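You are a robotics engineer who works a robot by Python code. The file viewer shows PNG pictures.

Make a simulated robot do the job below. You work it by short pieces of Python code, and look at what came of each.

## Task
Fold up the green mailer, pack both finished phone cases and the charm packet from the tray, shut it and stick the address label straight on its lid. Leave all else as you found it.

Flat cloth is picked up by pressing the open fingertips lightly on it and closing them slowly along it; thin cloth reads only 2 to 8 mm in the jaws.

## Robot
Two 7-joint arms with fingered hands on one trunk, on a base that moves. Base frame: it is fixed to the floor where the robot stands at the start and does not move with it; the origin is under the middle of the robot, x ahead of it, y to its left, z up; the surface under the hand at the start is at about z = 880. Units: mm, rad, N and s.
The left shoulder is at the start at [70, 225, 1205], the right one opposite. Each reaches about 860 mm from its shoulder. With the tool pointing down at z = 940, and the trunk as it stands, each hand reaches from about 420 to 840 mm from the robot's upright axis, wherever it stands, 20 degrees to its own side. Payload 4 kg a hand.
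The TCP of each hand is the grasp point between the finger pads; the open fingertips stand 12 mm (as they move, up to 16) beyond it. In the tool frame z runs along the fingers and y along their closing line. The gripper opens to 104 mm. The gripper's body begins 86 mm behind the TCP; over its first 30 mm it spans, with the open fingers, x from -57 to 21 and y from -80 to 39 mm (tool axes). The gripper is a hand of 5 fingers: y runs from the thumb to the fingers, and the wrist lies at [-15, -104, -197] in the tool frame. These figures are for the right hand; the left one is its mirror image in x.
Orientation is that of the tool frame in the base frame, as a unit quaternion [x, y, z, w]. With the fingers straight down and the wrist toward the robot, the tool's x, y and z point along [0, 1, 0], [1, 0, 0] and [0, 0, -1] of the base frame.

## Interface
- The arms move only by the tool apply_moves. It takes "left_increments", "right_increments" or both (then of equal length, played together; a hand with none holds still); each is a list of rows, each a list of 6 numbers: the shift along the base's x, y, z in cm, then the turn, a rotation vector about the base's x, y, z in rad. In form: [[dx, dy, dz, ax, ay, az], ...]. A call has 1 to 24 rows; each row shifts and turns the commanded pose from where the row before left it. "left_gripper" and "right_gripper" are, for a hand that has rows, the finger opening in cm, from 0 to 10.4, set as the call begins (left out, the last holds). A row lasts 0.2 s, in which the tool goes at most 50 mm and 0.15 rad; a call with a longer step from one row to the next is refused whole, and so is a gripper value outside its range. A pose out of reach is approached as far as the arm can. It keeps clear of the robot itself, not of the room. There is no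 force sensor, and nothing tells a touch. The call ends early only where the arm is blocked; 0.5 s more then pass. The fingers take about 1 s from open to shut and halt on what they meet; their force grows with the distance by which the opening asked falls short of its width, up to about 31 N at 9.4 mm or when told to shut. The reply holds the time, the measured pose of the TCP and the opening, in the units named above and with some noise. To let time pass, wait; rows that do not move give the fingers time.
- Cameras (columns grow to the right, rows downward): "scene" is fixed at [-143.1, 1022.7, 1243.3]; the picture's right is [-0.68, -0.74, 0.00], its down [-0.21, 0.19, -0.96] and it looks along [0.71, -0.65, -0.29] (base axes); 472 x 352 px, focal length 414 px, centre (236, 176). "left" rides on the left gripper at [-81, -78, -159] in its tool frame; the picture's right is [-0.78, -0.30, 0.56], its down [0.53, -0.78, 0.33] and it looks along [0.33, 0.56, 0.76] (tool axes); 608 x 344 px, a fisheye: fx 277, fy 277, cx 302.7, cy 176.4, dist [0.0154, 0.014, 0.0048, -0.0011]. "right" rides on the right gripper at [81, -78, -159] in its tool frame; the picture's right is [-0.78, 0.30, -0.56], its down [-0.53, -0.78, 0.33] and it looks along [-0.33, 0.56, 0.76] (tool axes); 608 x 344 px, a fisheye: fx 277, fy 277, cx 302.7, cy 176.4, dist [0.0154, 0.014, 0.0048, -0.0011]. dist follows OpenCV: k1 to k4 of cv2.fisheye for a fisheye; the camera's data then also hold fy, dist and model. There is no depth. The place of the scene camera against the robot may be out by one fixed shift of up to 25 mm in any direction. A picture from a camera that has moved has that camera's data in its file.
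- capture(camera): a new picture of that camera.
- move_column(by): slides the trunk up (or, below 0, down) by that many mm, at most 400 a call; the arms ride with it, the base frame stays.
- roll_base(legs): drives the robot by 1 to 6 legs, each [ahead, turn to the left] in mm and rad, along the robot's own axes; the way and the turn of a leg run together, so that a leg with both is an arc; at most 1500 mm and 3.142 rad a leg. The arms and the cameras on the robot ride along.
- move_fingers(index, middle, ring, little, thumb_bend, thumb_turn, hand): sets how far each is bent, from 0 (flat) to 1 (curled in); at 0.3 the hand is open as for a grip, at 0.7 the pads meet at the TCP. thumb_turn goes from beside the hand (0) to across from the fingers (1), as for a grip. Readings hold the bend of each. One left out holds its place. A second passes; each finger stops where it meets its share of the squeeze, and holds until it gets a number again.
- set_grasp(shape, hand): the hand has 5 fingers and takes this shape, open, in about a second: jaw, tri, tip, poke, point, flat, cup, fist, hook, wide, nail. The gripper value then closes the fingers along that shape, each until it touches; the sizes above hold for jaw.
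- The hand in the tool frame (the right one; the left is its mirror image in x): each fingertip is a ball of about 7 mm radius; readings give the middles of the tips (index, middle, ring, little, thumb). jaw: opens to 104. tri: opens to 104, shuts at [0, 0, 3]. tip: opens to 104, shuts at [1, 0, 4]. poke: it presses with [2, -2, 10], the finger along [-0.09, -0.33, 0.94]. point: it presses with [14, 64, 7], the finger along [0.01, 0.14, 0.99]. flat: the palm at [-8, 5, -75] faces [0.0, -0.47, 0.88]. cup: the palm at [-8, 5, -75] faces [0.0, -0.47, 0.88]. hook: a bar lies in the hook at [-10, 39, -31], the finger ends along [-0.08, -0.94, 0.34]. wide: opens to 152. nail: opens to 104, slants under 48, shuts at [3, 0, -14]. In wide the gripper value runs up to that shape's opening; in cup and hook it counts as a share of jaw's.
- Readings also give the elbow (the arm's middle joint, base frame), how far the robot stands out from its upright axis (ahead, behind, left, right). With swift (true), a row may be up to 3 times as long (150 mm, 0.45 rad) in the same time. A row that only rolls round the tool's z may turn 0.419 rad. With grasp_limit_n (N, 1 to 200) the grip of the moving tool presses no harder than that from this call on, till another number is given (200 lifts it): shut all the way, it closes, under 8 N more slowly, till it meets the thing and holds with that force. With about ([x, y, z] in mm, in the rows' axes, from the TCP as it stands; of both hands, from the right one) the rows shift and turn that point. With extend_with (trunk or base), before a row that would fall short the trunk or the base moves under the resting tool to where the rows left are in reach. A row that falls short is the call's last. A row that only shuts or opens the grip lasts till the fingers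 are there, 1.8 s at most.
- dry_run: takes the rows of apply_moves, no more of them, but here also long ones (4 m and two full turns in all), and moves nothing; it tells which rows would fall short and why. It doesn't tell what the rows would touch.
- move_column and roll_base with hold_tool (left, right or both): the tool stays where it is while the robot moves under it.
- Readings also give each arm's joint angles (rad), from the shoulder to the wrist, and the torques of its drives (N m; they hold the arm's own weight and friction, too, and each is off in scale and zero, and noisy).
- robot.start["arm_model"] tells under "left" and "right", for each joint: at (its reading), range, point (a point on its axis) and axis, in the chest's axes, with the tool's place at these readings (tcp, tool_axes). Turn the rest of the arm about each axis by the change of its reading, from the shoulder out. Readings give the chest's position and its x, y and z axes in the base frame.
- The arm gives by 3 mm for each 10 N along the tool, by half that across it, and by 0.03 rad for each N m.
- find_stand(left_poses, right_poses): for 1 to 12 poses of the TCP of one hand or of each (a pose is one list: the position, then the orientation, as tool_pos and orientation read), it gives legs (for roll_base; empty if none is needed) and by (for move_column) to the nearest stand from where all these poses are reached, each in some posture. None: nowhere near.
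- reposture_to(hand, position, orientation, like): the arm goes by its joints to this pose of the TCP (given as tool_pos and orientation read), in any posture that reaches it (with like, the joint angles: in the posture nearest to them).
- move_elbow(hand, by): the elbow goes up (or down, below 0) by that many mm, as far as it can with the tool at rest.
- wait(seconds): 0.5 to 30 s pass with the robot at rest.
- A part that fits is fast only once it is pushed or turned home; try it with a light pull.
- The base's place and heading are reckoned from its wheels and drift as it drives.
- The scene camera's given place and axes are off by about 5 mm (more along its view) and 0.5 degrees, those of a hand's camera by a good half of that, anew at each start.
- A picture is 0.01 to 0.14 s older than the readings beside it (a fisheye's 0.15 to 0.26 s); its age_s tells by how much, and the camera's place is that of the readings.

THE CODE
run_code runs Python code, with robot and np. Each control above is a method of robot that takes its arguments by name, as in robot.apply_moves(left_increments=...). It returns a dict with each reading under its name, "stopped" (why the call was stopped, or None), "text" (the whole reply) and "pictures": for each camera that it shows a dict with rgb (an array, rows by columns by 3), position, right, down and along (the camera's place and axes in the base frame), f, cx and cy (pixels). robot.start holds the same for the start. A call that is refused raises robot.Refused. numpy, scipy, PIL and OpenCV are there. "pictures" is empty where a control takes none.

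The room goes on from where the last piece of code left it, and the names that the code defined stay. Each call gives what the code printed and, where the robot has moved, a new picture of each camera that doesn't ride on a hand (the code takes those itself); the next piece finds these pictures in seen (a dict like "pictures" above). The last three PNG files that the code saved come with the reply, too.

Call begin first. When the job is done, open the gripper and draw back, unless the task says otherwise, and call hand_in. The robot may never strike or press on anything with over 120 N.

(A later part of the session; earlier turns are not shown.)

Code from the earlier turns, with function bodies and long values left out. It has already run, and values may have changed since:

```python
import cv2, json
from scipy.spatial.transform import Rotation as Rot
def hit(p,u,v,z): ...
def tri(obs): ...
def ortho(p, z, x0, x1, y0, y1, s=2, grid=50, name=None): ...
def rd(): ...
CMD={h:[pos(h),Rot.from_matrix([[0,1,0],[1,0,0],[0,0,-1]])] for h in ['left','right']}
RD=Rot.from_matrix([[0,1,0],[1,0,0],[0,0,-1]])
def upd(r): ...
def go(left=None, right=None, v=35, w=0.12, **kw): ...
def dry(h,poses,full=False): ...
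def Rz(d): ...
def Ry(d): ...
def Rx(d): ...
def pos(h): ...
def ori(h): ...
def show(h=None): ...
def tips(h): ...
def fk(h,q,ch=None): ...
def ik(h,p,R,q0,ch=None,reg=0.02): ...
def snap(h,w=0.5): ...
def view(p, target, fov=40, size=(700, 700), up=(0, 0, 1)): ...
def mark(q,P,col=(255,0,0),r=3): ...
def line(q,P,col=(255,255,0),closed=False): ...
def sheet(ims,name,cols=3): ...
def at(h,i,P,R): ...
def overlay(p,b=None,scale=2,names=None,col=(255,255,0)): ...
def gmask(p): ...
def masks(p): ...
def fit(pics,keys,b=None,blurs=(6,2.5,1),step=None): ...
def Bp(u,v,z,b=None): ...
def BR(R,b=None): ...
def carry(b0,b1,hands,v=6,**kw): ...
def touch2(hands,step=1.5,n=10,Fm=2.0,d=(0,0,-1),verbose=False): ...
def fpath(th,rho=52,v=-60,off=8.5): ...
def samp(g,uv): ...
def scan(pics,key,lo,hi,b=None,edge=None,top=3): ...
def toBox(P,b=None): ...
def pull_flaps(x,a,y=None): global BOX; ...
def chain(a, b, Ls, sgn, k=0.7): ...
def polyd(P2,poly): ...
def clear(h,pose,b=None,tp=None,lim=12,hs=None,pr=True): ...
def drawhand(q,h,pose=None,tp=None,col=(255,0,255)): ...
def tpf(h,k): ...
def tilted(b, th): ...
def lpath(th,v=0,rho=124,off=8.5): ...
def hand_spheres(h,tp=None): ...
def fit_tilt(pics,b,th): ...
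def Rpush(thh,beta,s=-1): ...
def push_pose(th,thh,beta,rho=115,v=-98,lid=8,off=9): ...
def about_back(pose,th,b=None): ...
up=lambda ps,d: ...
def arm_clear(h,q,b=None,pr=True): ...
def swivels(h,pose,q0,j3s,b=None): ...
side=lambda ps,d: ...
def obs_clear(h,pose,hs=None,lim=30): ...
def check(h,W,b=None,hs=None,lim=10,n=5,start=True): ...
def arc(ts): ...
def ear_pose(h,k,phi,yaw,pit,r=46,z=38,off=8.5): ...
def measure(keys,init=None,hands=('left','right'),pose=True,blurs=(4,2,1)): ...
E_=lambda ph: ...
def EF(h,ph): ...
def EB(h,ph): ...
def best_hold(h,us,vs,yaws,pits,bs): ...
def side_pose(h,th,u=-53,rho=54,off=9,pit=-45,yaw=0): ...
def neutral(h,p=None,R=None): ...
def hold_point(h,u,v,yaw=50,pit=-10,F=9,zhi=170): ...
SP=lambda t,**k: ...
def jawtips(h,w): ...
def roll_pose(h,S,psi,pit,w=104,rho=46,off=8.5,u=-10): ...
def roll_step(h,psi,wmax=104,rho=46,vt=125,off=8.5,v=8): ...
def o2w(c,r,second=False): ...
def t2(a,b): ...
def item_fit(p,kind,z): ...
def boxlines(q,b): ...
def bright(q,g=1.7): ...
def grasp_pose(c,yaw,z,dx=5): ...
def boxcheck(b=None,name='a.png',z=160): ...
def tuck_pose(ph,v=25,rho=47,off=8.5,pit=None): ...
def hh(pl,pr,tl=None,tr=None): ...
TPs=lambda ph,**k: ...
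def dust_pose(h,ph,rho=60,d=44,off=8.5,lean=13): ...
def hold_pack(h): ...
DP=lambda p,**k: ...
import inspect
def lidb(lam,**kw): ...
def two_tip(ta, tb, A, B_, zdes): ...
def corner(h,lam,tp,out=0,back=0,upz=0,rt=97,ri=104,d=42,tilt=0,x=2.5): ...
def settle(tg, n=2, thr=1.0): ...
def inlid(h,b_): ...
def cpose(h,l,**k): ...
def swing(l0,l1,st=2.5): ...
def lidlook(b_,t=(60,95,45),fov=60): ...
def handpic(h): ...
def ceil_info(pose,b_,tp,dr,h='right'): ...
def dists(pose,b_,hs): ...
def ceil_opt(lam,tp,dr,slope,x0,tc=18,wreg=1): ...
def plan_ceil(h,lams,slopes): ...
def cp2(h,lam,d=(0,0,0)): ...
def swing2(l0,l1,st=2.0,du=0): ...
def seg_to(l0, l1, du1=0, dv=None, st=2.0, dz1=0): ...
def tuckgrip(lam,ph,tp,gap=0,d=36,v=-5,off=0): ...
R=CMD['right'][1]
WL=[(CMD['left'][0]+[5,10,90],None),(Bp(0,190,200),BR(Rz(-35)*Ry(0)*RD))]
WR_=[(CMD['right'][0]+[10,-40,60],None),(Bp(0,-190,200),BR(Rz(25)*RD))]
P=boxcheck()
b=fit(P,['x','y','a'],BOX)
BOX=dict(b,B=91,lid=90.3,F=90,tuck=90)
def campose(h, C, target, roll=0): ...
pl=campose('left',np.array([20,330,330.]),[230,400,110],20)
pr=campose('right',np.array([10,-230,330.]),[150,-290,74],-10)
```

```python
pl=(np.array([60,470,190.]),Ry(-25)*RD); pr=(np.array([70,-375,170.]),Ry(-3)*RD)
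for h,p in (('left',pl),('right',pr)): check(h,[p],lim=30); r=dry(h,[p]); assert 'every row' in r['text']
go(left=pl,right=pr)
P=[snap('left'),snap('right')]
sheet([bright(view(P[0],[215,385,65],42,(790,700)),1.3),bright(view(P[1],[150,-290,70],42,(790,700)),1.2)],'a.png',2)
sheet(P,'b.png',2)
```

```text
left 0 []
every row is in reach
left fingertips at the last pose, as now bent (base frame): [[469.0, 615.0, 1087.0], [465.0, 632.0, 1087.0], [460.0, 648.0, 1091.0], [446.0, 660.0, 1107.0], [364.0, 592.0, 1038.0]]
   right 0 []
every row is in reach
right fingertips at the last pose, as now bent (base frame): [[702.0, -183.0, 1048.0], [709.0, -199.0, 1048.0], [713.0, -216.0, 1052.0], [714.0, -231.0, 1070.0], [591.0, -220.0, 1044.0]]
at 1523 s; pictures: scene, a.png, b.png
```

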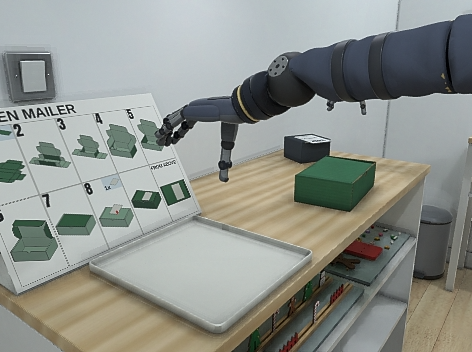

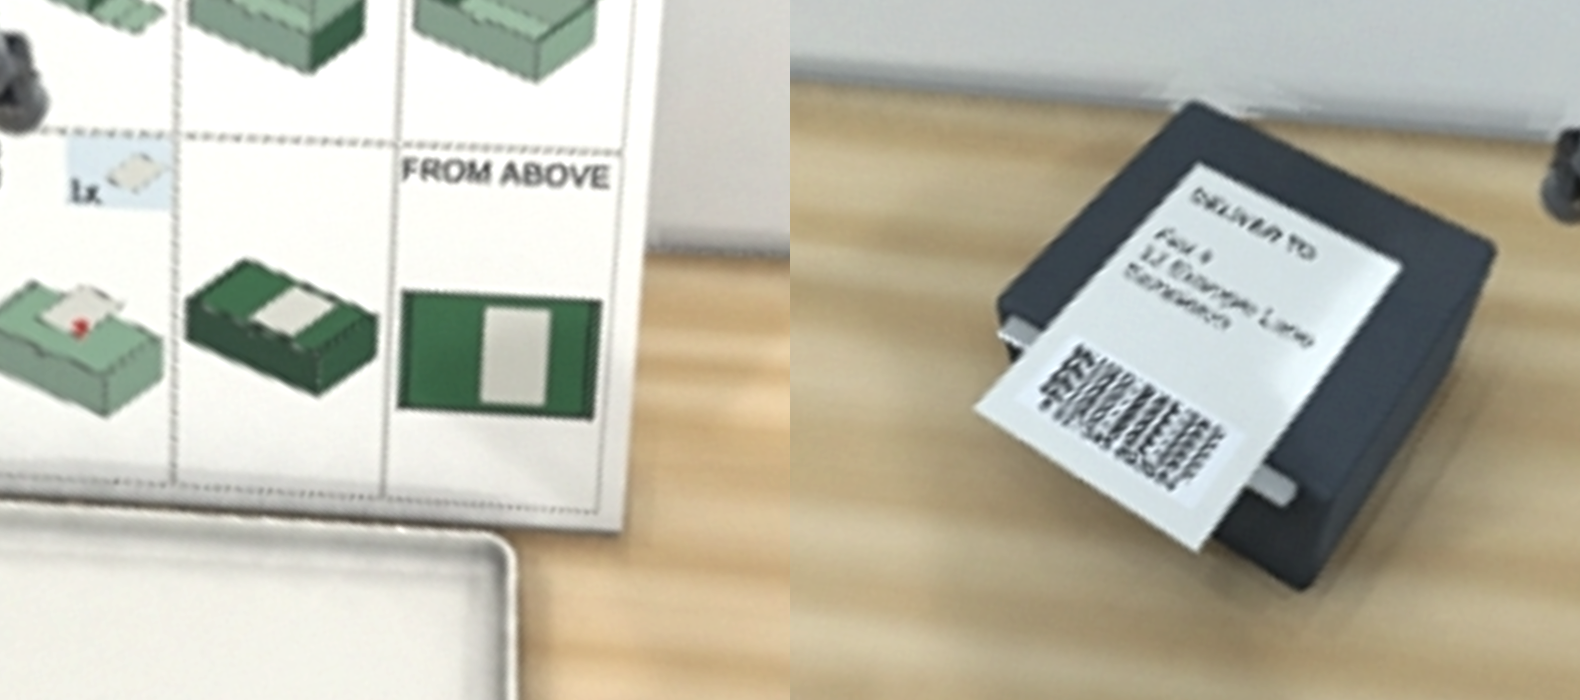

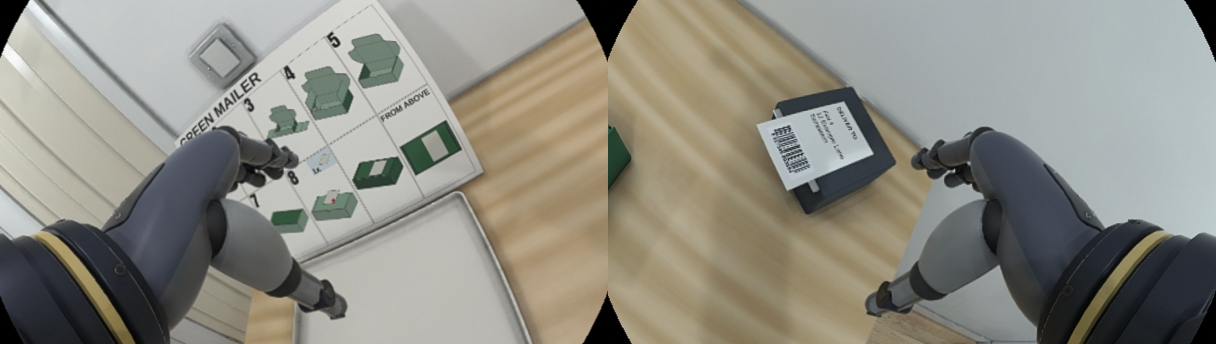

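```python
PA=P[1]
go(left=(Bp(0,260,200),BR(Rz(-25)*RD)))
p2=(np.array([90,-200,170.]),Rz(-50)*Ry(-10)*RD); p3=(np.array([20,-300,110.]),Rz(-25)*Ry(-45)*RD)
for p in (p2,p3): check('right',[p],lim=20); r=dry('right',[p])
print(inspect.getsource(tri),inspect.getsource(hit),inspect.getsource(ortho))
```

```text
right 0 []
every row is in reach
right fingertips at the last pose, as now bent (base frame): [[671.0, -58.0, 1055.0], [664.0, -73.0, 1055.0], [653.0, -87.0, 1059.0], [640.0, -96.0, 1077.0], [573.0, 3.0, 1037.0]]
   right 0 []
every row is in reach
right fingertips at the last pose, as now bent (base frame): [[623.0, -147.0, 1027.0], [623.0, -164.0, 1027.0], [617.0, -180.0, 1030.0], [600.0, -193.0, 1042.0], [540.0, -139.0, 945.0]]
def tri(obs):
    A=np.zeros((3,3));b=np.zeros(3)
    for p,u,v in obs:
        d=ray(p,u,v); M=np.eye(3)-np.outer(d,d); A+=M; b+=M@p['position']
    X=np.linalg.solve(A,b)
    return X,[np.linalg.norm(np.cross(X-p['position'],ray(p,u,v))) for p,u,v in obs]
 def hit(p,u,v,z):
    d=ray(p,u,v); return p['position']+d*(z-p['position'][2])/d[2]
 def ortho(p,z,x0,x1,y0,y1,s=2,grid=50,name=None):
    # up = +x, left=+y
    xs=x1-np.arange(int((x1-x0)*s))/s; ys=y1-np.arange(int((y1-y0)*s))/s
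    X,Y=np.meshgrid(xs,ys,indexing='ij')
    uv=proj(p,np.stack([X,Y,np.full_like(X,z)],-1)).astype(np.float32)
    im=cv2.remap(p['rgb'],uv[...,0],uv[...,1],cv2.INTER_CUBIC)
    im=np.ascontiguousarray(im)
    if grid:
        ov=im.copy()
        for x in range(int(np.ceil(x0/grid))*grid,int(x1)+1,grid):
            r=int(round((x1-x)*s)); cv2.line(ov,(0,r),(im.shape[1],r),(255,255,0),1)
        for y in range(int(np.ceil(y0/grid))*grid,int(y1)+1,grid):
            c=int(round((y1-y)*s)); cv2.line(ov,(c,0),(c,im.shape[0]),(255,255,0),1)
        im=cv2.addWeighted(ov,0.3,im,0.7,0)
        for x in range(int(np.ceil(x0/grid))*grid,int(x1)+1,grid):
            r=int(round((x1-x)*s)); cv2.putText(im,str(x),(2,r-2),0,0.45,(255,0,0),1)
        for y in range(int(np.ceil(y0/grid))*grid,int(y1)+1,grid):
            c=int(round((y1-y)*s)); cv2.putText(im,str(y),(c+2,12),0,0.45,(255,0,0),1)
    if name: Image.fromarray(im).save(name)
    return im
at 1528 s; pictures: scene
```

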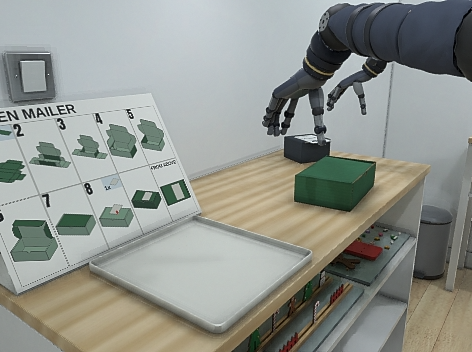

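```python
pl=(np.array([50,-50,180.]),Rz(-35)*Ry(-10)*RD); p3=(np.array([15,-325,100.]),Rz(-25)*Ry(-50)*RD)
check('left',[pl],lim=20); dry('left',[pl]); check('right',[p3],lim=20); dry('right',[p3]); print(hh(pl,p3))
go(left=pl,right=p3)
PB,PC=snap('left'),snap('right')
V=[view(p,[150,-290,74],f,(700,700)) for p,f in ((PA,40),(PB,30),(PC,40))]
sheet([bright(dict(v),1.2) for v in V],'a.png',3)
def quad(q,thr=None):
    g=q['rgb'].astype(float); mn=g.min(2); mx=g.max(2); c=mn[330:370,330:370]; lvl=np.percentile(c,85)
    m=((mn>0.72*lvl)&((mx-mn)<0.16*mx)).astype(np.uint8); m=cv2.morphologyEx(m,cv2.MORPH_OPEN,np.ones((5,5),np.uint8))
    cs,_=cv2.findContours(m,cv2.RETR_EXTERNAL,cv2.CHAIN_APPROX_NONE); cs=[k for k in cs if cv2.pointPolygonTest(k,(350,350),False)>0]
    k=cs[0]; print(cv2.approxPolyDP(k,8,True)[:,0].tolist())
for v in V:
    try: quad(v)
    except Exception as e: print(e)
```

```text
left 0 []
every row is in reach
left fingertips at the last pose, as now bent (base frame): [[597.0, 78.0, 1063.0], [604.0, 94.0, 1062.0], [610.0, 109.0, 1066.0], [609.0, 126.0, 1084.0], [489.0, 122.0, 1043.0]]
   right 0 []
every row is in reach
right fingertips at the last pose, as now bent (base frame): [[622.0, -172.0, 1020.0], [621.0, -189.0, 1021.0], [615.0, -205.0, 1024.0], [597.0, -217.0, 1034.0], [545.0, -165.0, 932.0]]
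(163, 'thumb3', 'cam')
[[366, 185], [205, 351], [175, 339], [200, 358], [152, 408], [356, 543], [550, 282]]
[[423, 231], [212, 255], [263, 469], [518, 431]]
[[185, 376], [478, 391], [491, 306], [308, 309], [296, 306], [311, 300], [284, 300]]
at 1535 s; pictures: scene
```

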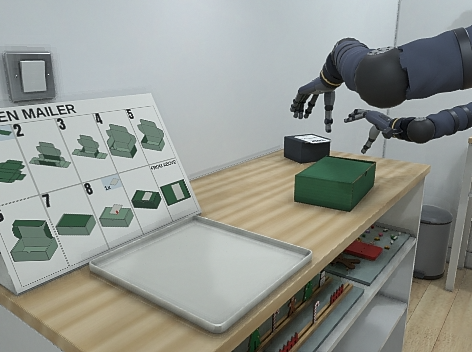

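View /tmp/a.png

```text
The path /tmp/a.png does not exist. Please provide a valid path.
```

```python
import os; print(os.getcwd())
sheet([bright(dict(v),1.2) for v in V],'c.png',3)
```

```text
/workdir/runs/start0
at 1535 s; pictures: none, as the robot has not moved
```

```python
sheet([bright(dict(v),1.2) for v in V],'a.png',2)
```

```text
at 1535 s; pictures: a.png
```

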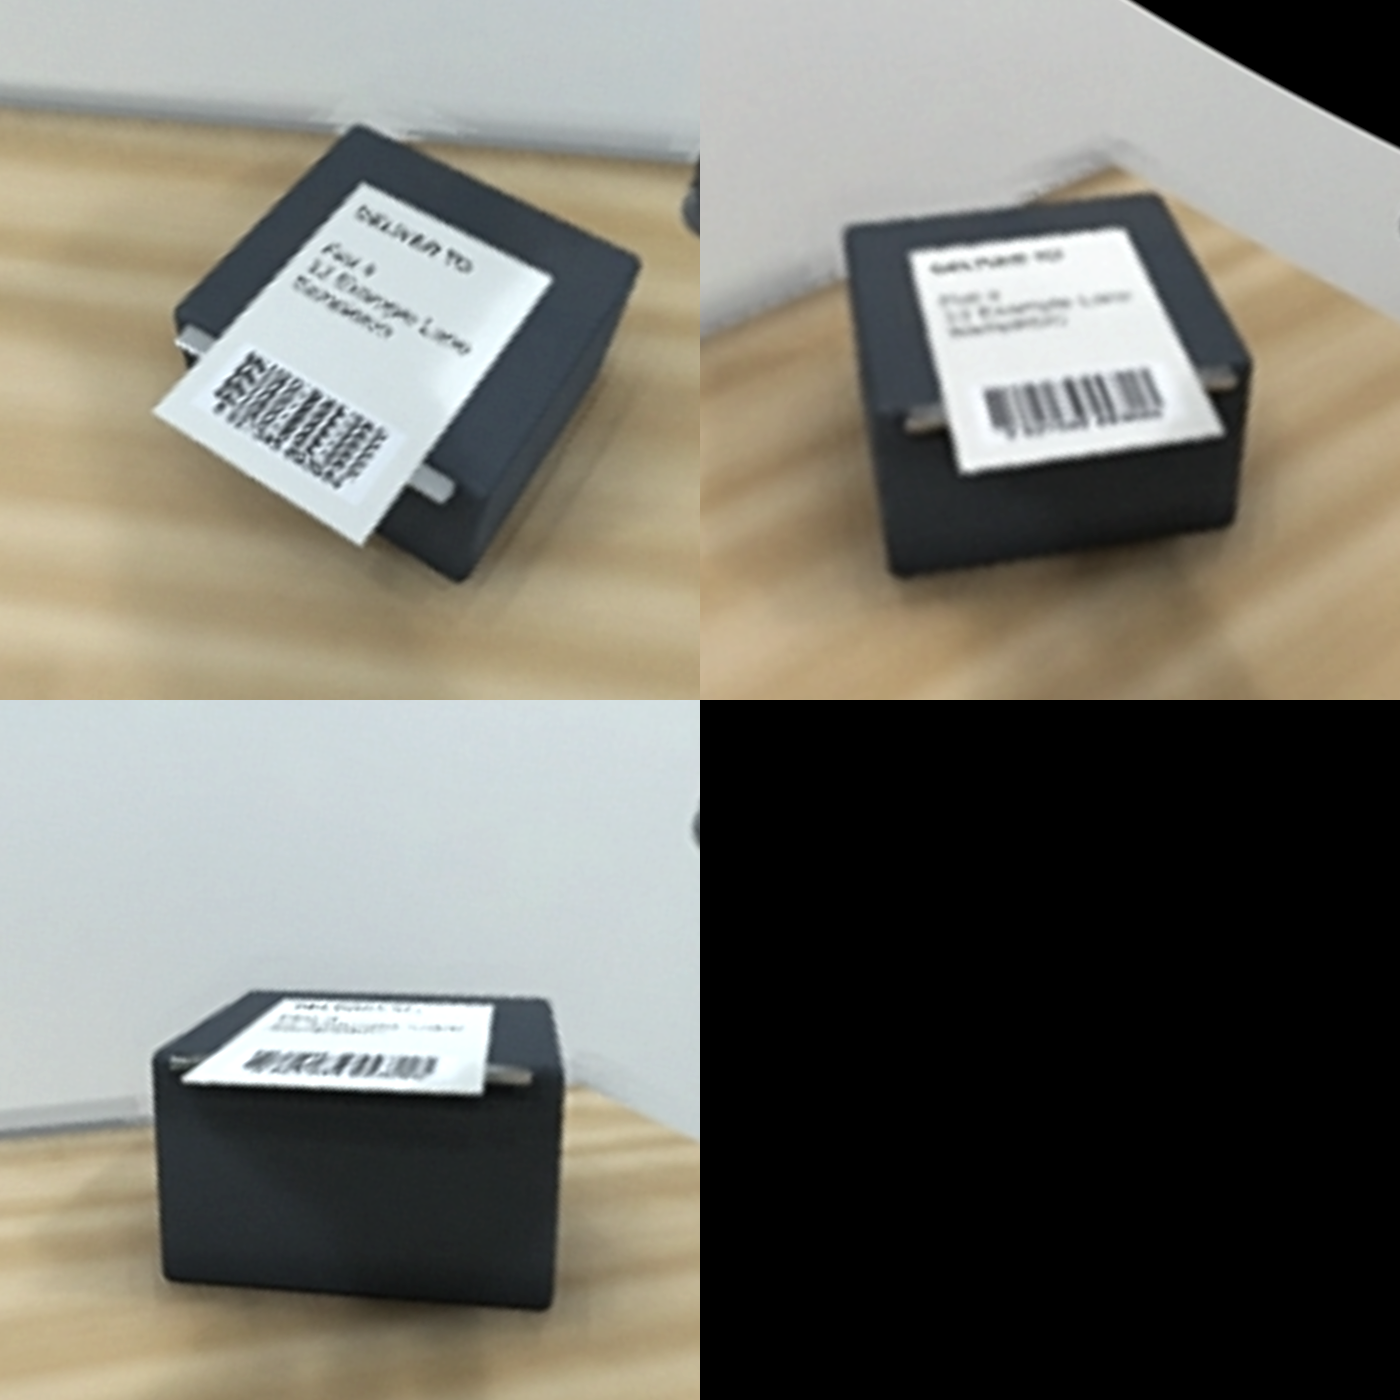

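```python
obs={'NL':[(152,411),(261,473),(181,381)],'NR':[(362,546),(524,434),(484,395)],'FR':[(553,277),(424,228),(494,305)],'FL':[(363,182),(209,252),(284,298)],
 'barL':[(177,342),(206,428),(171,364)],'barR':[(447,503),(534,385),(531,380)],'dBR':[(463,582),(534,525),(550,610)]}
LC={}
for k,o in obs.items():
    X,e=tri([(v,*uv) for v,uv in zip(V,o)]); LC[k]=X; print(k,X.round(1),np.round(e,1))
c=np.mean([LC[k] for k in ('NL','NR','FR','FL')],0); ax=(LC['FL']+LC['FR']-LC['NL']-LC['NR'])/2; ay=(LC['NL']+LC['FL']-LC['NR']-LC['FR'])/2
print(c,np.linalg.norm(ax),np.linalg.norm(ay),np.degrees(np.arctan2(ax[1],ax[0])),np.degrees(np.arctan2(ay[1],ay[0]))-90)
ex=ax/np.linalg.norm(ax); print({k:round(float((LC[k]-c)@ex),1) for k in LC})
```

```text
NL [ 124.9 -230.9   76.4] [0.5 1.  1.2]
NR [  83.2 -295.3   76.4] [0.4 1.1 1.1]
FR [ 178.3 -356.8   77.9] [0.3 0.7 1. ]
FL [ 220.2 -292.9   77.9] [0.4 0.9 1. ]
barL [ 152.4 -234.5   74.1] [0.7 1.4 1.4]
barR [  98.1 -319.2   73.5] [0.4 1.3 1.1]
dBR [ 100.8 -331.2    3. ] [0.2 0.6 0.8]
[ 151.62722201 -293.98644235   77.14846294] 113.49144298996661 76.58827968518622 -32.94021044712932 -33.05293102437902
{'NL': -56.8, 'NR': -56.7, 'FR': 56.6, 'FL': 56.9, 'barL': -31.7, 'barR': -31.3, 'dBR': -23.4}
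at 1535 s; pictures: none, as the robot has not moved
```

```python
LAB=dict(c=c.copy(),a=-33.0,L=113.5,Wd=76.6)
def Rup(yaw,pit=0,roll=180):
    # tool z along yaw, pitched down by pit; roll 0: fingers above, 180: fingers below
    R0=Rot.from_matrix(np.array([[0,1,0],[0,0,1],[1,0,0.]]).T)
    return Rz(yaw)*Ry(pit)*Rx(roll)*R0
ex=Rz(-33).apply([1,0,0]); near=(LC['NL']+LC['NR'])/2
pick=(near+ex*7,Rup(-33)); show()
q=np.array(rd()['right_joint angles'])
for roll in (0,45,90,135,180):
    ps=(np.array([30,-260,190.]),Rup(-25,40-roll/6,roll)); q,e=ik('right',*ps,q); print(roll,q.round(2),round(e,3),fk('right',q)[2][3].round())
tp=jawtips('right',30)
for nm,ps in (('pre',(pick[0]-ex*50,pick[1])),('pick',pick),('lift',(pick[0]-ex*30+[0,0,60],Rup(-33,10))),('place',(Bp(-48,-18,103),BR(Rup(0,20))))):
    q,e=ik('right',*ps,q); print(nm,q.round(2),round(e,3),fk('right',q)[2][3].round(),clear('right',ps,BOX,tp,lim=30,pr=False)[:4])
```

```text
left pos [ 49.9 -50.5 178.3] err [-0.1 -0.5 -1.7] rerr [-0.005  0.003 -0.001] open 103.5 j [ 1.26  0.39 -1.3   1.53  0.83 -1.    0.63] elb [-199.  313.  318.]
right pos [  15.8 -326.    99.1] err [ 0.8 -1.  -0.9] rerr [ 0.    -0.002 -0.001] open 96.5 j [ 0.64  0.83 -1.2   1.79 -0.67 -1.29  1.78] elb [-395. -465.  218.]
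0 [ 0.79  0.71 -1.16  1.93 -0.52 -1.46  1.5 ] 0.0 [-350. -437.  229.]
45 [ 0.7   0.4  -1.    1.71 -0.75 -1.82  2.03] 0.0 [-328. -352.  178.]
90 [ 0.66  0.15 -0.73  1.57 -0.77 -1.96  2.58] 0.0 [-319. -276.  159.]
135 [ 0.55 -0.16 -0.27  1.63 -0.84 -1.78  2.97] 0.0 [-340. -179.  142.]
180 [ 0.48 -0.37  0.19  1.91 -0.45 -1.55  2.97] 4.221 [-363. -119.  144.]
pre [ 0.29 -0.37  0.28  1.63 -0.28 -0.87  2.97] 7.9 [-416. -118.  118.] [(20.9, 'SR', 'palm'), (20.9, 'TR', 'palm'), (23.3, 'table', 'middle1'), (23.3, 'table', 'middle2')]
pick [ 0.46 -0.37  0.41  1.44 -0.34 -0.81  2.97] 6.914 [-369. -123.  139.] [(23.3, 'table', 'middle1'), (23.3, 'table', 'middle2'), (23.4, 'table', 'palm'), (26.9, 'table', 'ring1')]
lift [ 0.54 -0.37  0.31  1.65 -0.41 -1.31  2.97] 7.602 [-349. -122.  152.] []
place [-0.02 -0.37 -0.36  2.07 -0.33 -1.52  2.97] 6.09 [-509. -101.  103.] [(-2.6, 'F', 'middle2'), (-2.6, 'F', 'middle3'), (-0.5, 'F', 'ring2'), (-0.5, 'F', 'ring3')]
at 1535 s; pictures: none, as the robot has not moved
```

```python
q=np.array(rd()['right_joint angles'])
for roll in (0,-30,-60,-90,-120,-150,-180):
    ps=(np.array([40,-270,200.]),Rup(-25,40+roll/6,roll)); q,e=ik('right',*ps,q); print(roll,q.round(2),round(e,3),fk('right',q)[2][3].round())
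for nm,ps in (('pre',(pick[0]-ex*50,pick[1])),('pick',pick),('lift',(pick[0]-ex*30+[0,0,60],Rup(-33,10))),('mid',(np.array([20,-150,170.]),Rup(-15,15))),('place',(Bp(-48,-18,110),BR(Rup(0,25))))):
    q,e=ik('right',*ps,q); print(nm,q.round(2),round(e,3),fk('right',q)[2][3].round(),clear('right',ps,BOX,jawtips('right',5),lim=30,pr=False)[:4])
print()
for q0 in ([0.8,0.7,-1.2,1.8,2.0,1.2,0.5],[0.8,0.7,-1.2,1.8,-2.2,1.0,-1.0],[1.3,0.9,-1.5,1.8,1.0,-0.5,-2.]):
  q=np.array(q0)
  for nm,ps in (('pick',pick),('place',(Bp(-48,-18,110),BR(Rup(0,25))))):
    q,e=ik('right',*ps,q); print(nm,q.round(2),round(e,3),fk('right',q)[2][3].round())
```

```text
0 [ 0.82  0.72 -1.15  1.91 -0.49 -1.43  1.5 ] 0.0 [-348. -442.  236.]
-30 [ 0.91  0.9  -1.28  1.96 -0.47 -1.09  1.22] 0.0 [-368. -483.  278.]
-60 [ 1.09  1.02 -1.45  1.97 -0.31 -0.78  0.81] 0.0 [-377. -506.  323.]
-90 [ 1.43  1.04 -1.75  1.95  0.05 -0.61  0.22] 0.0 [-365. -511.  378.]
-120 [ 1.78  0.93 -2.1   1.93  0.49 -0.62 -0.37] 0.0 [-335. -491.  443.]
-150 [ 1.97  0.72 -2.3   1.88  0.8  -0.79 -0.83] 0.0 [-299. -446.  496.]
-180 [ 2.02  0.47 -2.42  1.82  0.97 -1.02 -1.15] 0.0 [-262. -380.  525.]
pre [ 1.62  0.19 -2.44  1.44  0.73 -1.15 -0.81] 0.0 [-207. -294.  409.] [(20.9, 'SR', 'palm'), (20.9, 'TR', 'palm'), (23.4, 'table', 'palm'), (25.5, 'eBR', 'palm')]
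pick [ 1.59  0.2  -2.45  1.27  0.76 -1.02 -0.92] 0.0 [-207. -297.  400.] [(23.4, 'table', 'palm'), (27.4, 'table', 'middle1')]
lift [ 1.78  0.29 -2.36  1.47  1.02 -1.05 -1.11] 0.0 [-220. -326.  462.] []
mid [ 1.92  0.29 -2.29  1.81  1.02 -1.05 -1.17] 0.0 [-230. -325.  505.] []
place [ 1.82  0.07 -2.2   1.91  1.06 -1.05 -1.14] 0.0 [-208. -253.  477.] [(18.2, 'F', 'middle2'), (18.2, 'F', 'middle3'), (20.0, 'F', 'ring2'), (20.0, 'F', 'ring3')]

pick [ 0.62  0.15 -0.59  1.27  2.78  1.25  1.1 ] 0.0 [-329. -275.  151.]
place [ 0.27 -0.24 -0.62  1.91  2.83  1.84  0.44] 0.0 [-425. -142.  106.]
pick [ 1.18  0.41 -1.66  1.27 -2.83  1.27  1.77] 0.0 [-251. -356.  288.]
place [ 1.25  0.28 -1.62  1.91 -2.4   1.55  1.6 ] 0.0 [-229. -315.  305.]
pick [ 1.2   0.41 -1.69  1.27  0.33 -1.27 -1.36] 0.0 [-249. -355.  292.]
place [ 1.27  0.28 -1.65  1.91  0.76 -1.54 -1.53] 0.0 [-226. -314.  312.]
at 1535 s; pictures: none, as the robot has not moved
```

```python
go(left=(np.array([60,40,190.]),Rz(-35)*Ry(-10)*RD))
Wp=[(np.array([40,-280,200.]),Rup(-25,40+roll/6,roll)) for roll in (0,-45,-90,-135,-180)]+[(pick[0]-ex*45+[0,0,45],pick[1]),(pick[0]-ex*35,pick[1])]
check('right',Wp,hs=hand_spheres('right',jawtips('right',30)),lim=20); r=dry('right',Wp); assert 'every row' in r['text']
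print([hh(CMD['left'],w) for w in Wp])
go(right=Wp[:-1],right_gripper=3.0); go(right=Wp[-1],v=12); settle({'right':Wp[-1]}); show()
print(rd()['right_fingertips'],tips('right').round(1))
P=[snap('left'),snap('right')]
V2=[view(P[0],near,28,(790,700)),view(P[1],near,60,(790,700))]
for v in V2: line(v,[LC[k] for k in ('NL','NR','FR','FL')],(255,0,0),True); mark(v,tips('right'),(0,255,0))
sheet(V2,'a.png',2)
```

```text
right 0 []
   right 1 []
   right 2 []
   right 3 []
   right 4 []
   right 5 []
   right 6 [(21, 'disp', 'middle3')]
every row is in reach
right fingertips at the last pose, as now bent (base frame): [[626.0, -86.0, 898.0], [632.0, -70.0, 896.0], [634.0, -53.0, 896.0], [620.0, -33.0, 898.0], [626.0, -80.0, 1015.0]]
[(138, 'cam', 'cam'), (231, 'cam', 'cam'), (212, 'index2', 'middle1'), (203, 'index3', 'little3'), (156, 'cam', 'cuff'), (122, 'cam', 'cuff'), (156, 'cam', 'cuff')]
{'right': array([-1.1,  1.3,  0.6])}
left pos [ 60.6  38.3 187.4] err [ 0.6 -1.7 -2.6] rerr [-0.005  0.003 -0.003] open 103.5 j [ 1.28  0.61 -1.28  1.61  0.99 -0.95  0.49] elb [-223.  382.  330.]
right pos [  79.4 -246.6   77. ] err [ 0.1 -0.5  1.4] rerr [0.003 0.004 0.007] open 30.4 j [ 1.48  0.32 -2.17  1.41  0.59 -1.23 -1.02] elb [-218. -333.  367.]
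[[5.8, 21.8, 3.7], [-11.5, 22.3, 3.4], [-28.3, 22.7, 1.0], [-42.6, 25.1, -11.2], [-1.0, -22.8, 2.1]] [[  79.3 -253.4   55.2]
 [  88.4 -238.7   54.7]
 [  95.4 -223.2   54.3]
 [  92.8 -204.6   52. ]
 [  81.8 -246.9   99.8]]
at 1551 s; pictures: scene, a.png
```

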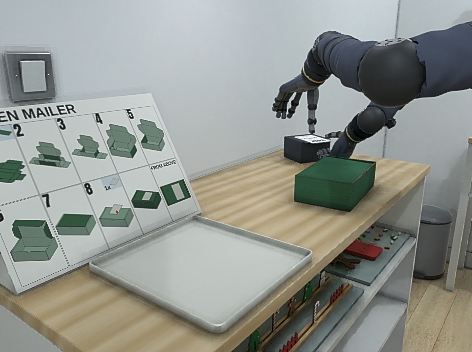

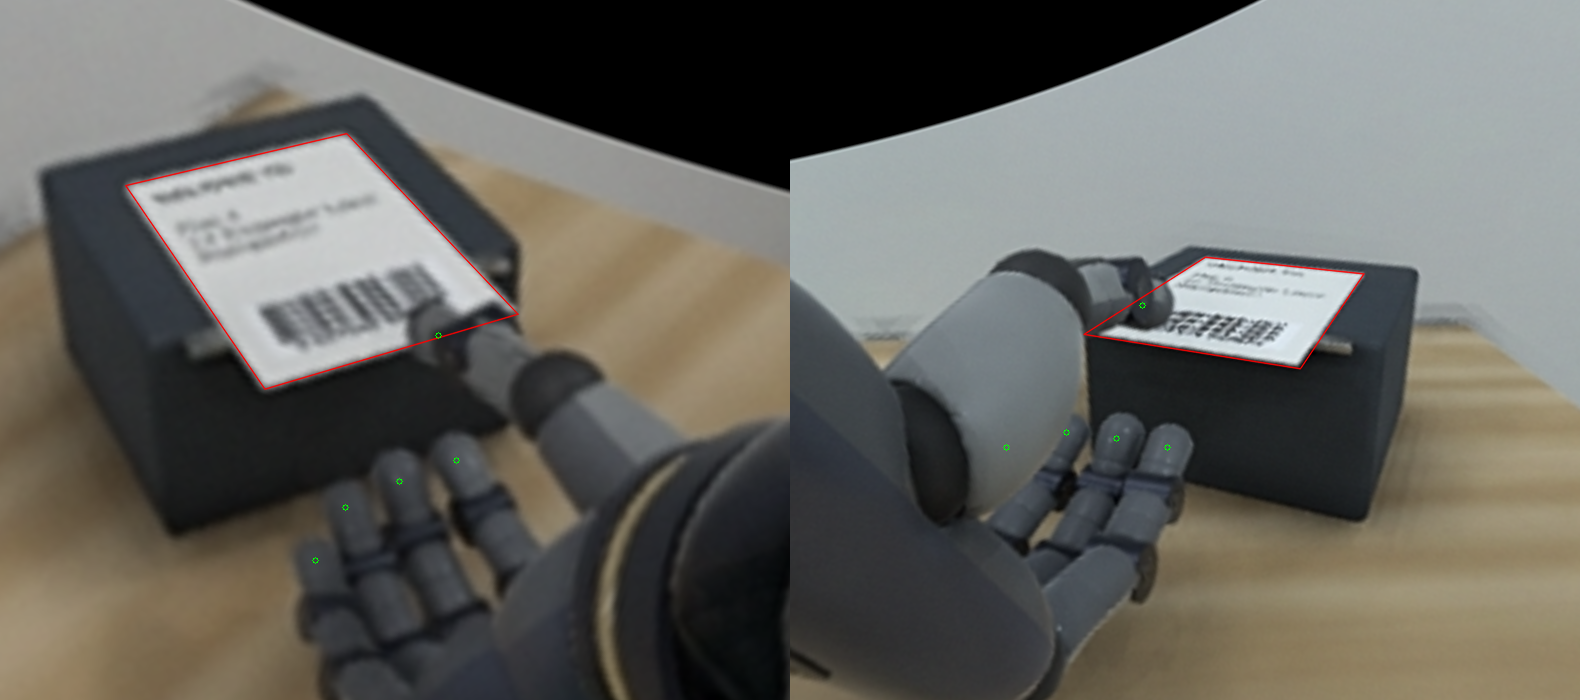

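```python
pick=(near+ex*8+[0,0,0.3],Rup(-33))
go(right=(CMD['right'][0]+ex*25,None),v=6,right_gripper=1.6); go(right=(CMD['right'][0]+ex*11,None),v=3); settle({'right':pick},thr=0.8)
print(rd()['right_fingertips'],((tips('right')-near)@ex).round(1),tips('right')[:,2].round(1))
P0=[snap('left'),snap('right')]
go(right=(CMD['right'][0],None),right_gripper=0.6,grasp_limit_n=12); upd(robot.wait(seconds=0.5))
go(right=(CMD['right'][0],None),right_gripper=0.0,grasp_limit_n=12); upd(robot.wait(seconds=1.0)); show('right')
print(rd()['right_fingertips'],((tips('right')-near)@ex).round(1),tips('right')[:,2].round(1))
P=[snap('left'),snap('right')]
V2=[view(p,near+ex*25,f,(790,600)) for PP in (P0,P) for p,f in ((PP[0],28),(PP[1],60))]
for v in V2: line(v,[LC[k] for k in ('NL','NR','FR','FL')],(255,0,0),True)
sheet(V2,'a.png',2)
```

```text
{'right': array([ 0.1,  2.1, -1. ])}
[[6.6, 14.9, 3.1], [-11.6, 15.2, 4.3], [-28.1, 15.8, 1.2], [-43.3, 18.3, -12.0], [-0.1, -16.1, 3.4]] [10.  11.1  7.9 -5.3 10.4] [60.8 60.5 59.9 57.5 91.8]
right pos [ 110.7 -265.2   75.8] err [1.  0.4 0.2] rerr [0.002 0.004 0.01 ] open 0.0 j [ 1.47  0.32 -2.16  1.28  0.61 -1.14 -1.09] elb [-219. -332.  362.]
[[6.4, 4.4, 4.5], [-11.0, 3.1, 2.8], [-28.1, 3.3, -0.5], [-43.4, 2.5, -12.3], [-0.5, -6.9, 2.2]] [11.3  9.5  6.  -6.   9. ] [71.4 72.7 72.5 73.3 82.7]
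at 1562 s; pictures: scene, a.png
```

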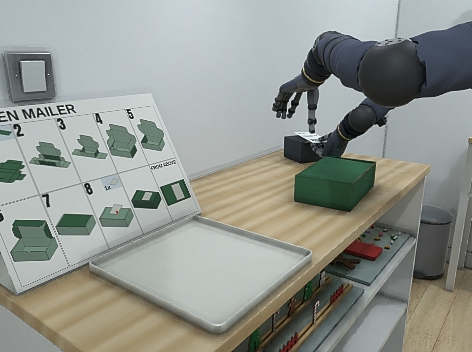

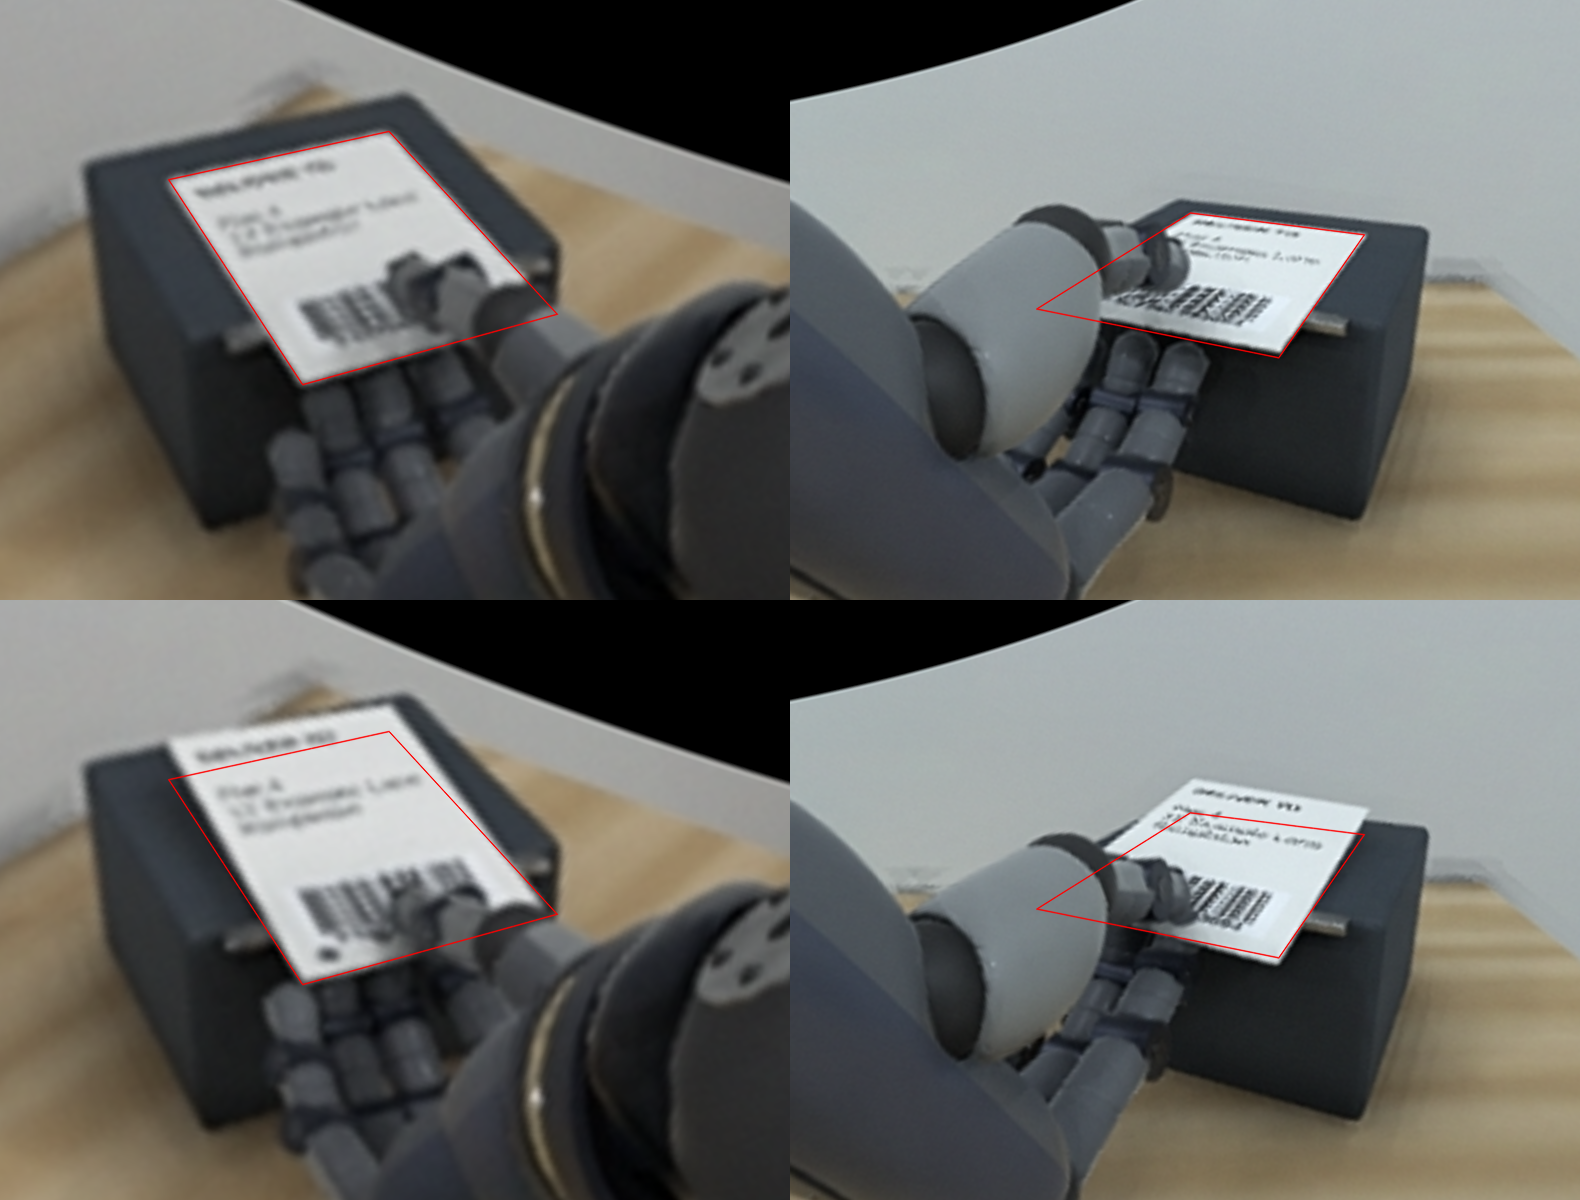

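```python
go(right=(CMD['right'][0]+[0,0,14]-ex*4,None),v=2)
P1=[snap('left'),snap('right')]
go(right=(CMD['right'][0]+[0,0,36]-ex*30,None),v=5)
P=[snap('left'),snap('right')]; print(rd()['right_fingertips'])
tc=pos('right')+ori('right').apply([0,-5,50])
V2=[view(p,t,f,(790,600)) for PP,t in ((P1,near+ex*45),(P,tc)) for p,f in ((PP[0],30),(PP[1],50))]
sheet(V2,'a.png',2)
```

```text
[[6.4, 4.4, 4.5], [-11.0, 3.1, 2.8], [-27.1, 2.5, 0.1], [-43.4, 2.5, -12.3], [-0.9, -6.4, 3.2]]
at 1568 s; pictures: scene, a.png
```

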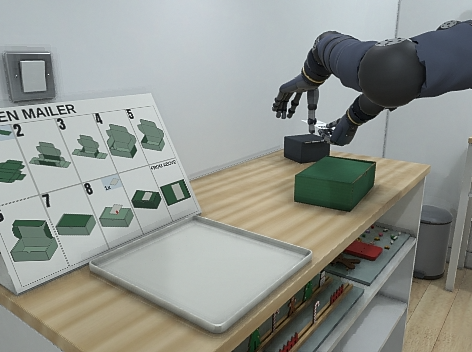

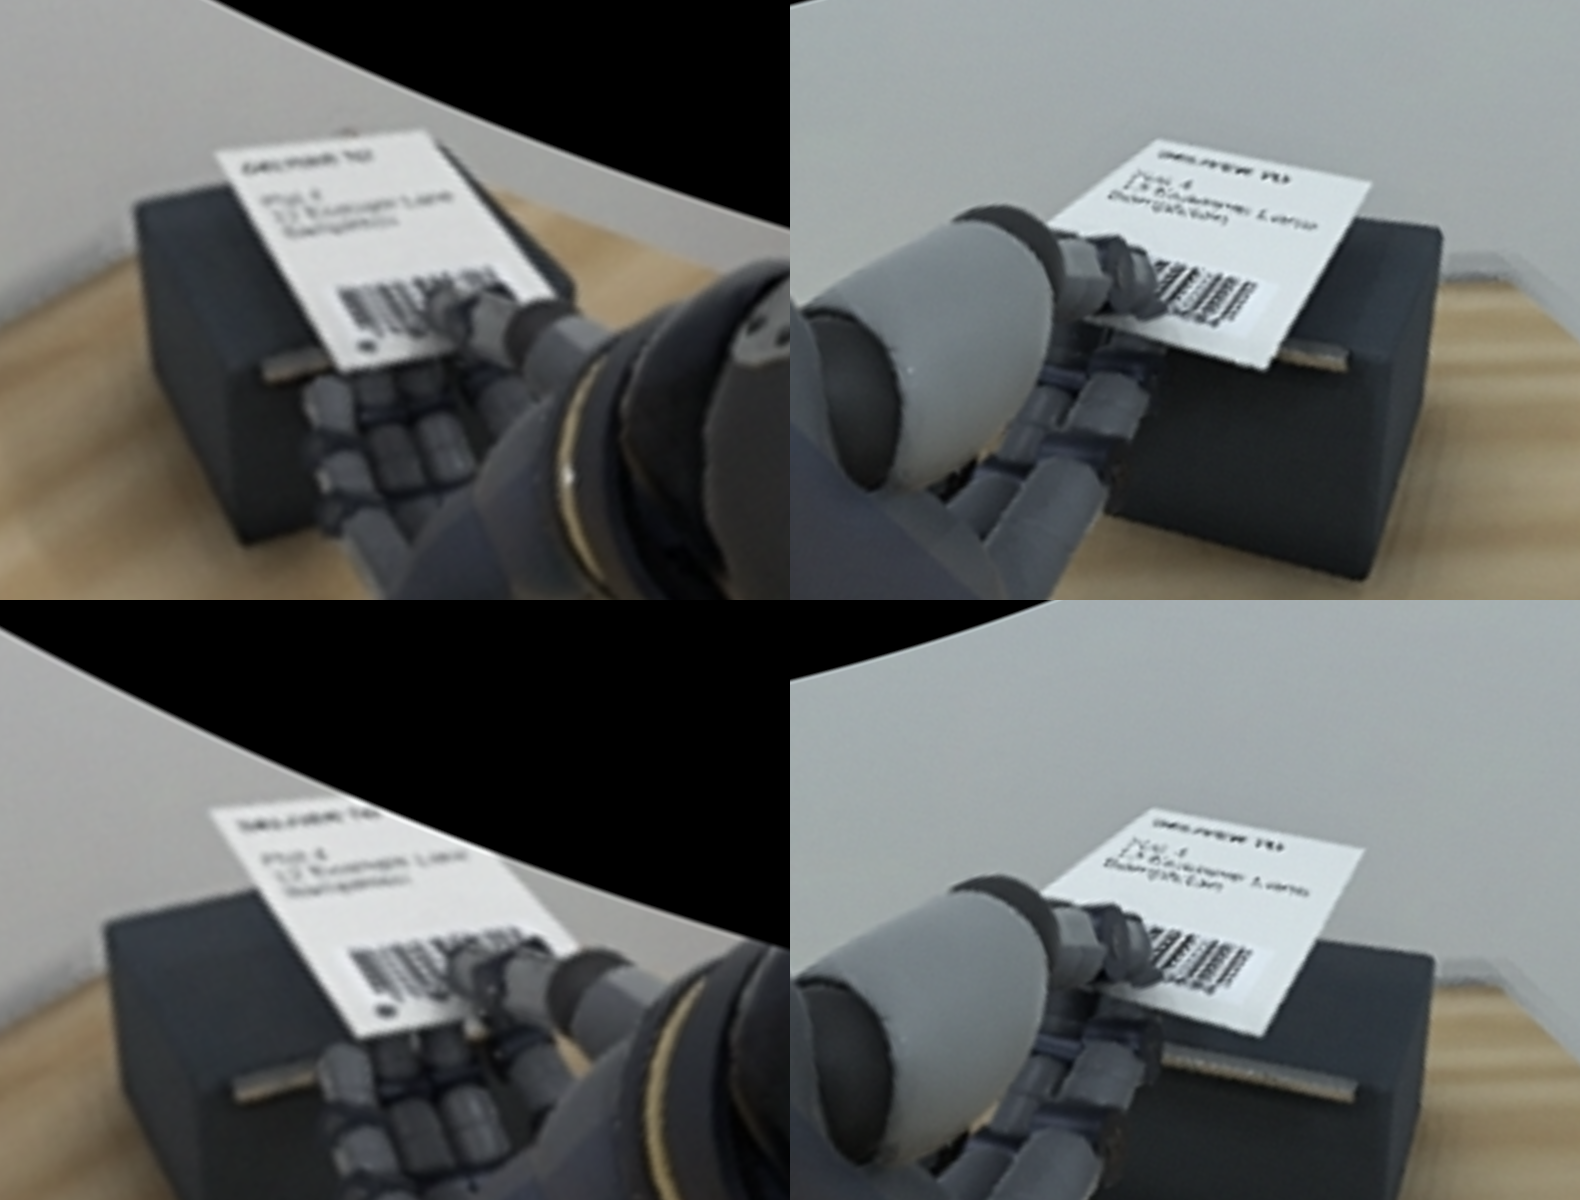

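```python
pl=(Bp(45,150,150),BR(Rz(-30)*Ry(0)*RD))
Wp=[(np.array([30,-160,175.]),Rup(-15,12)),(Bp(-50,-18,150),BR(Rup(0,24)))]
check('left',[pl],lim=20); r=dry('left',[pl]); assert 'every row' in r['text']
check('right',Wp,lim=20); r=dry('right',Wp+[(Bp(-50,-18,92),BR(Rup(0,24)))]); assert 'every row' in r['text']; print([hh(pl,w) for w in Wp])
go(left=pl); go(right=Wp,v=14,w=0.05); upd(robot.wait(seconds=0.5)); show()
P=[snap('left'),snap('right')]
b=fit(P,['x','y','a'],BOX)
V=[view(p,Bp(0,-18,90),f,(790,790)) for p,f in ((P[0],58),(P[1],62))]
sheet([overlay(bright(dict(v),1.25),b,1,names=['lid','TL','TR']) for v in V],'a.png',2)
```

```text
left 0 []
every row is in reach
left fingertips at the last pose, as now bent (base frame): [[508.0, 265.0, 1024.0], [513.0, 281.0, 1023.0], [518.0, 297.0, 1027.0], [519.0, 312.0, 1046.0], [395.0, 299.0, 1025.0]]
   right 0 []
   right 1 []
every row is in reach
right fingertips at the last pose, as now bent (base frame): [[410.0, 92.0, 968.0], [404.0, 108.0, 968.0], [398.0, 123.0, 971.0], [383.0, 135.0, 976.0], [411.0, 98.0, 977.0]]
[(147, 'cam', 'cuff'), (90, 'cam', 'cuff')]
left pos [ 11.  149.7 149. ] err [ 0.2  0.4 -3. ] rerr [-0.006 -0.002  0.004] open 103.5 j [ 1.22  0.87 -1.29  1.78  1.07 -1.03  0.48] elb [-276.  450.  332.]
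right pos [-84.7 -20.1 152.5] err [-1.4 -0.9  0.5] rerr [-0.001  0.002 -0.003] open 0.0 j [ 1.71  0.21 -1.95  1.98  1.04 -1.3  -1.29] elb [-211. -297.  448.]
{'x': -35.7, 'y': -0.1, 'a': 0.3} cost 3714.7
at 1576 s; pictures: scene, a.png
```

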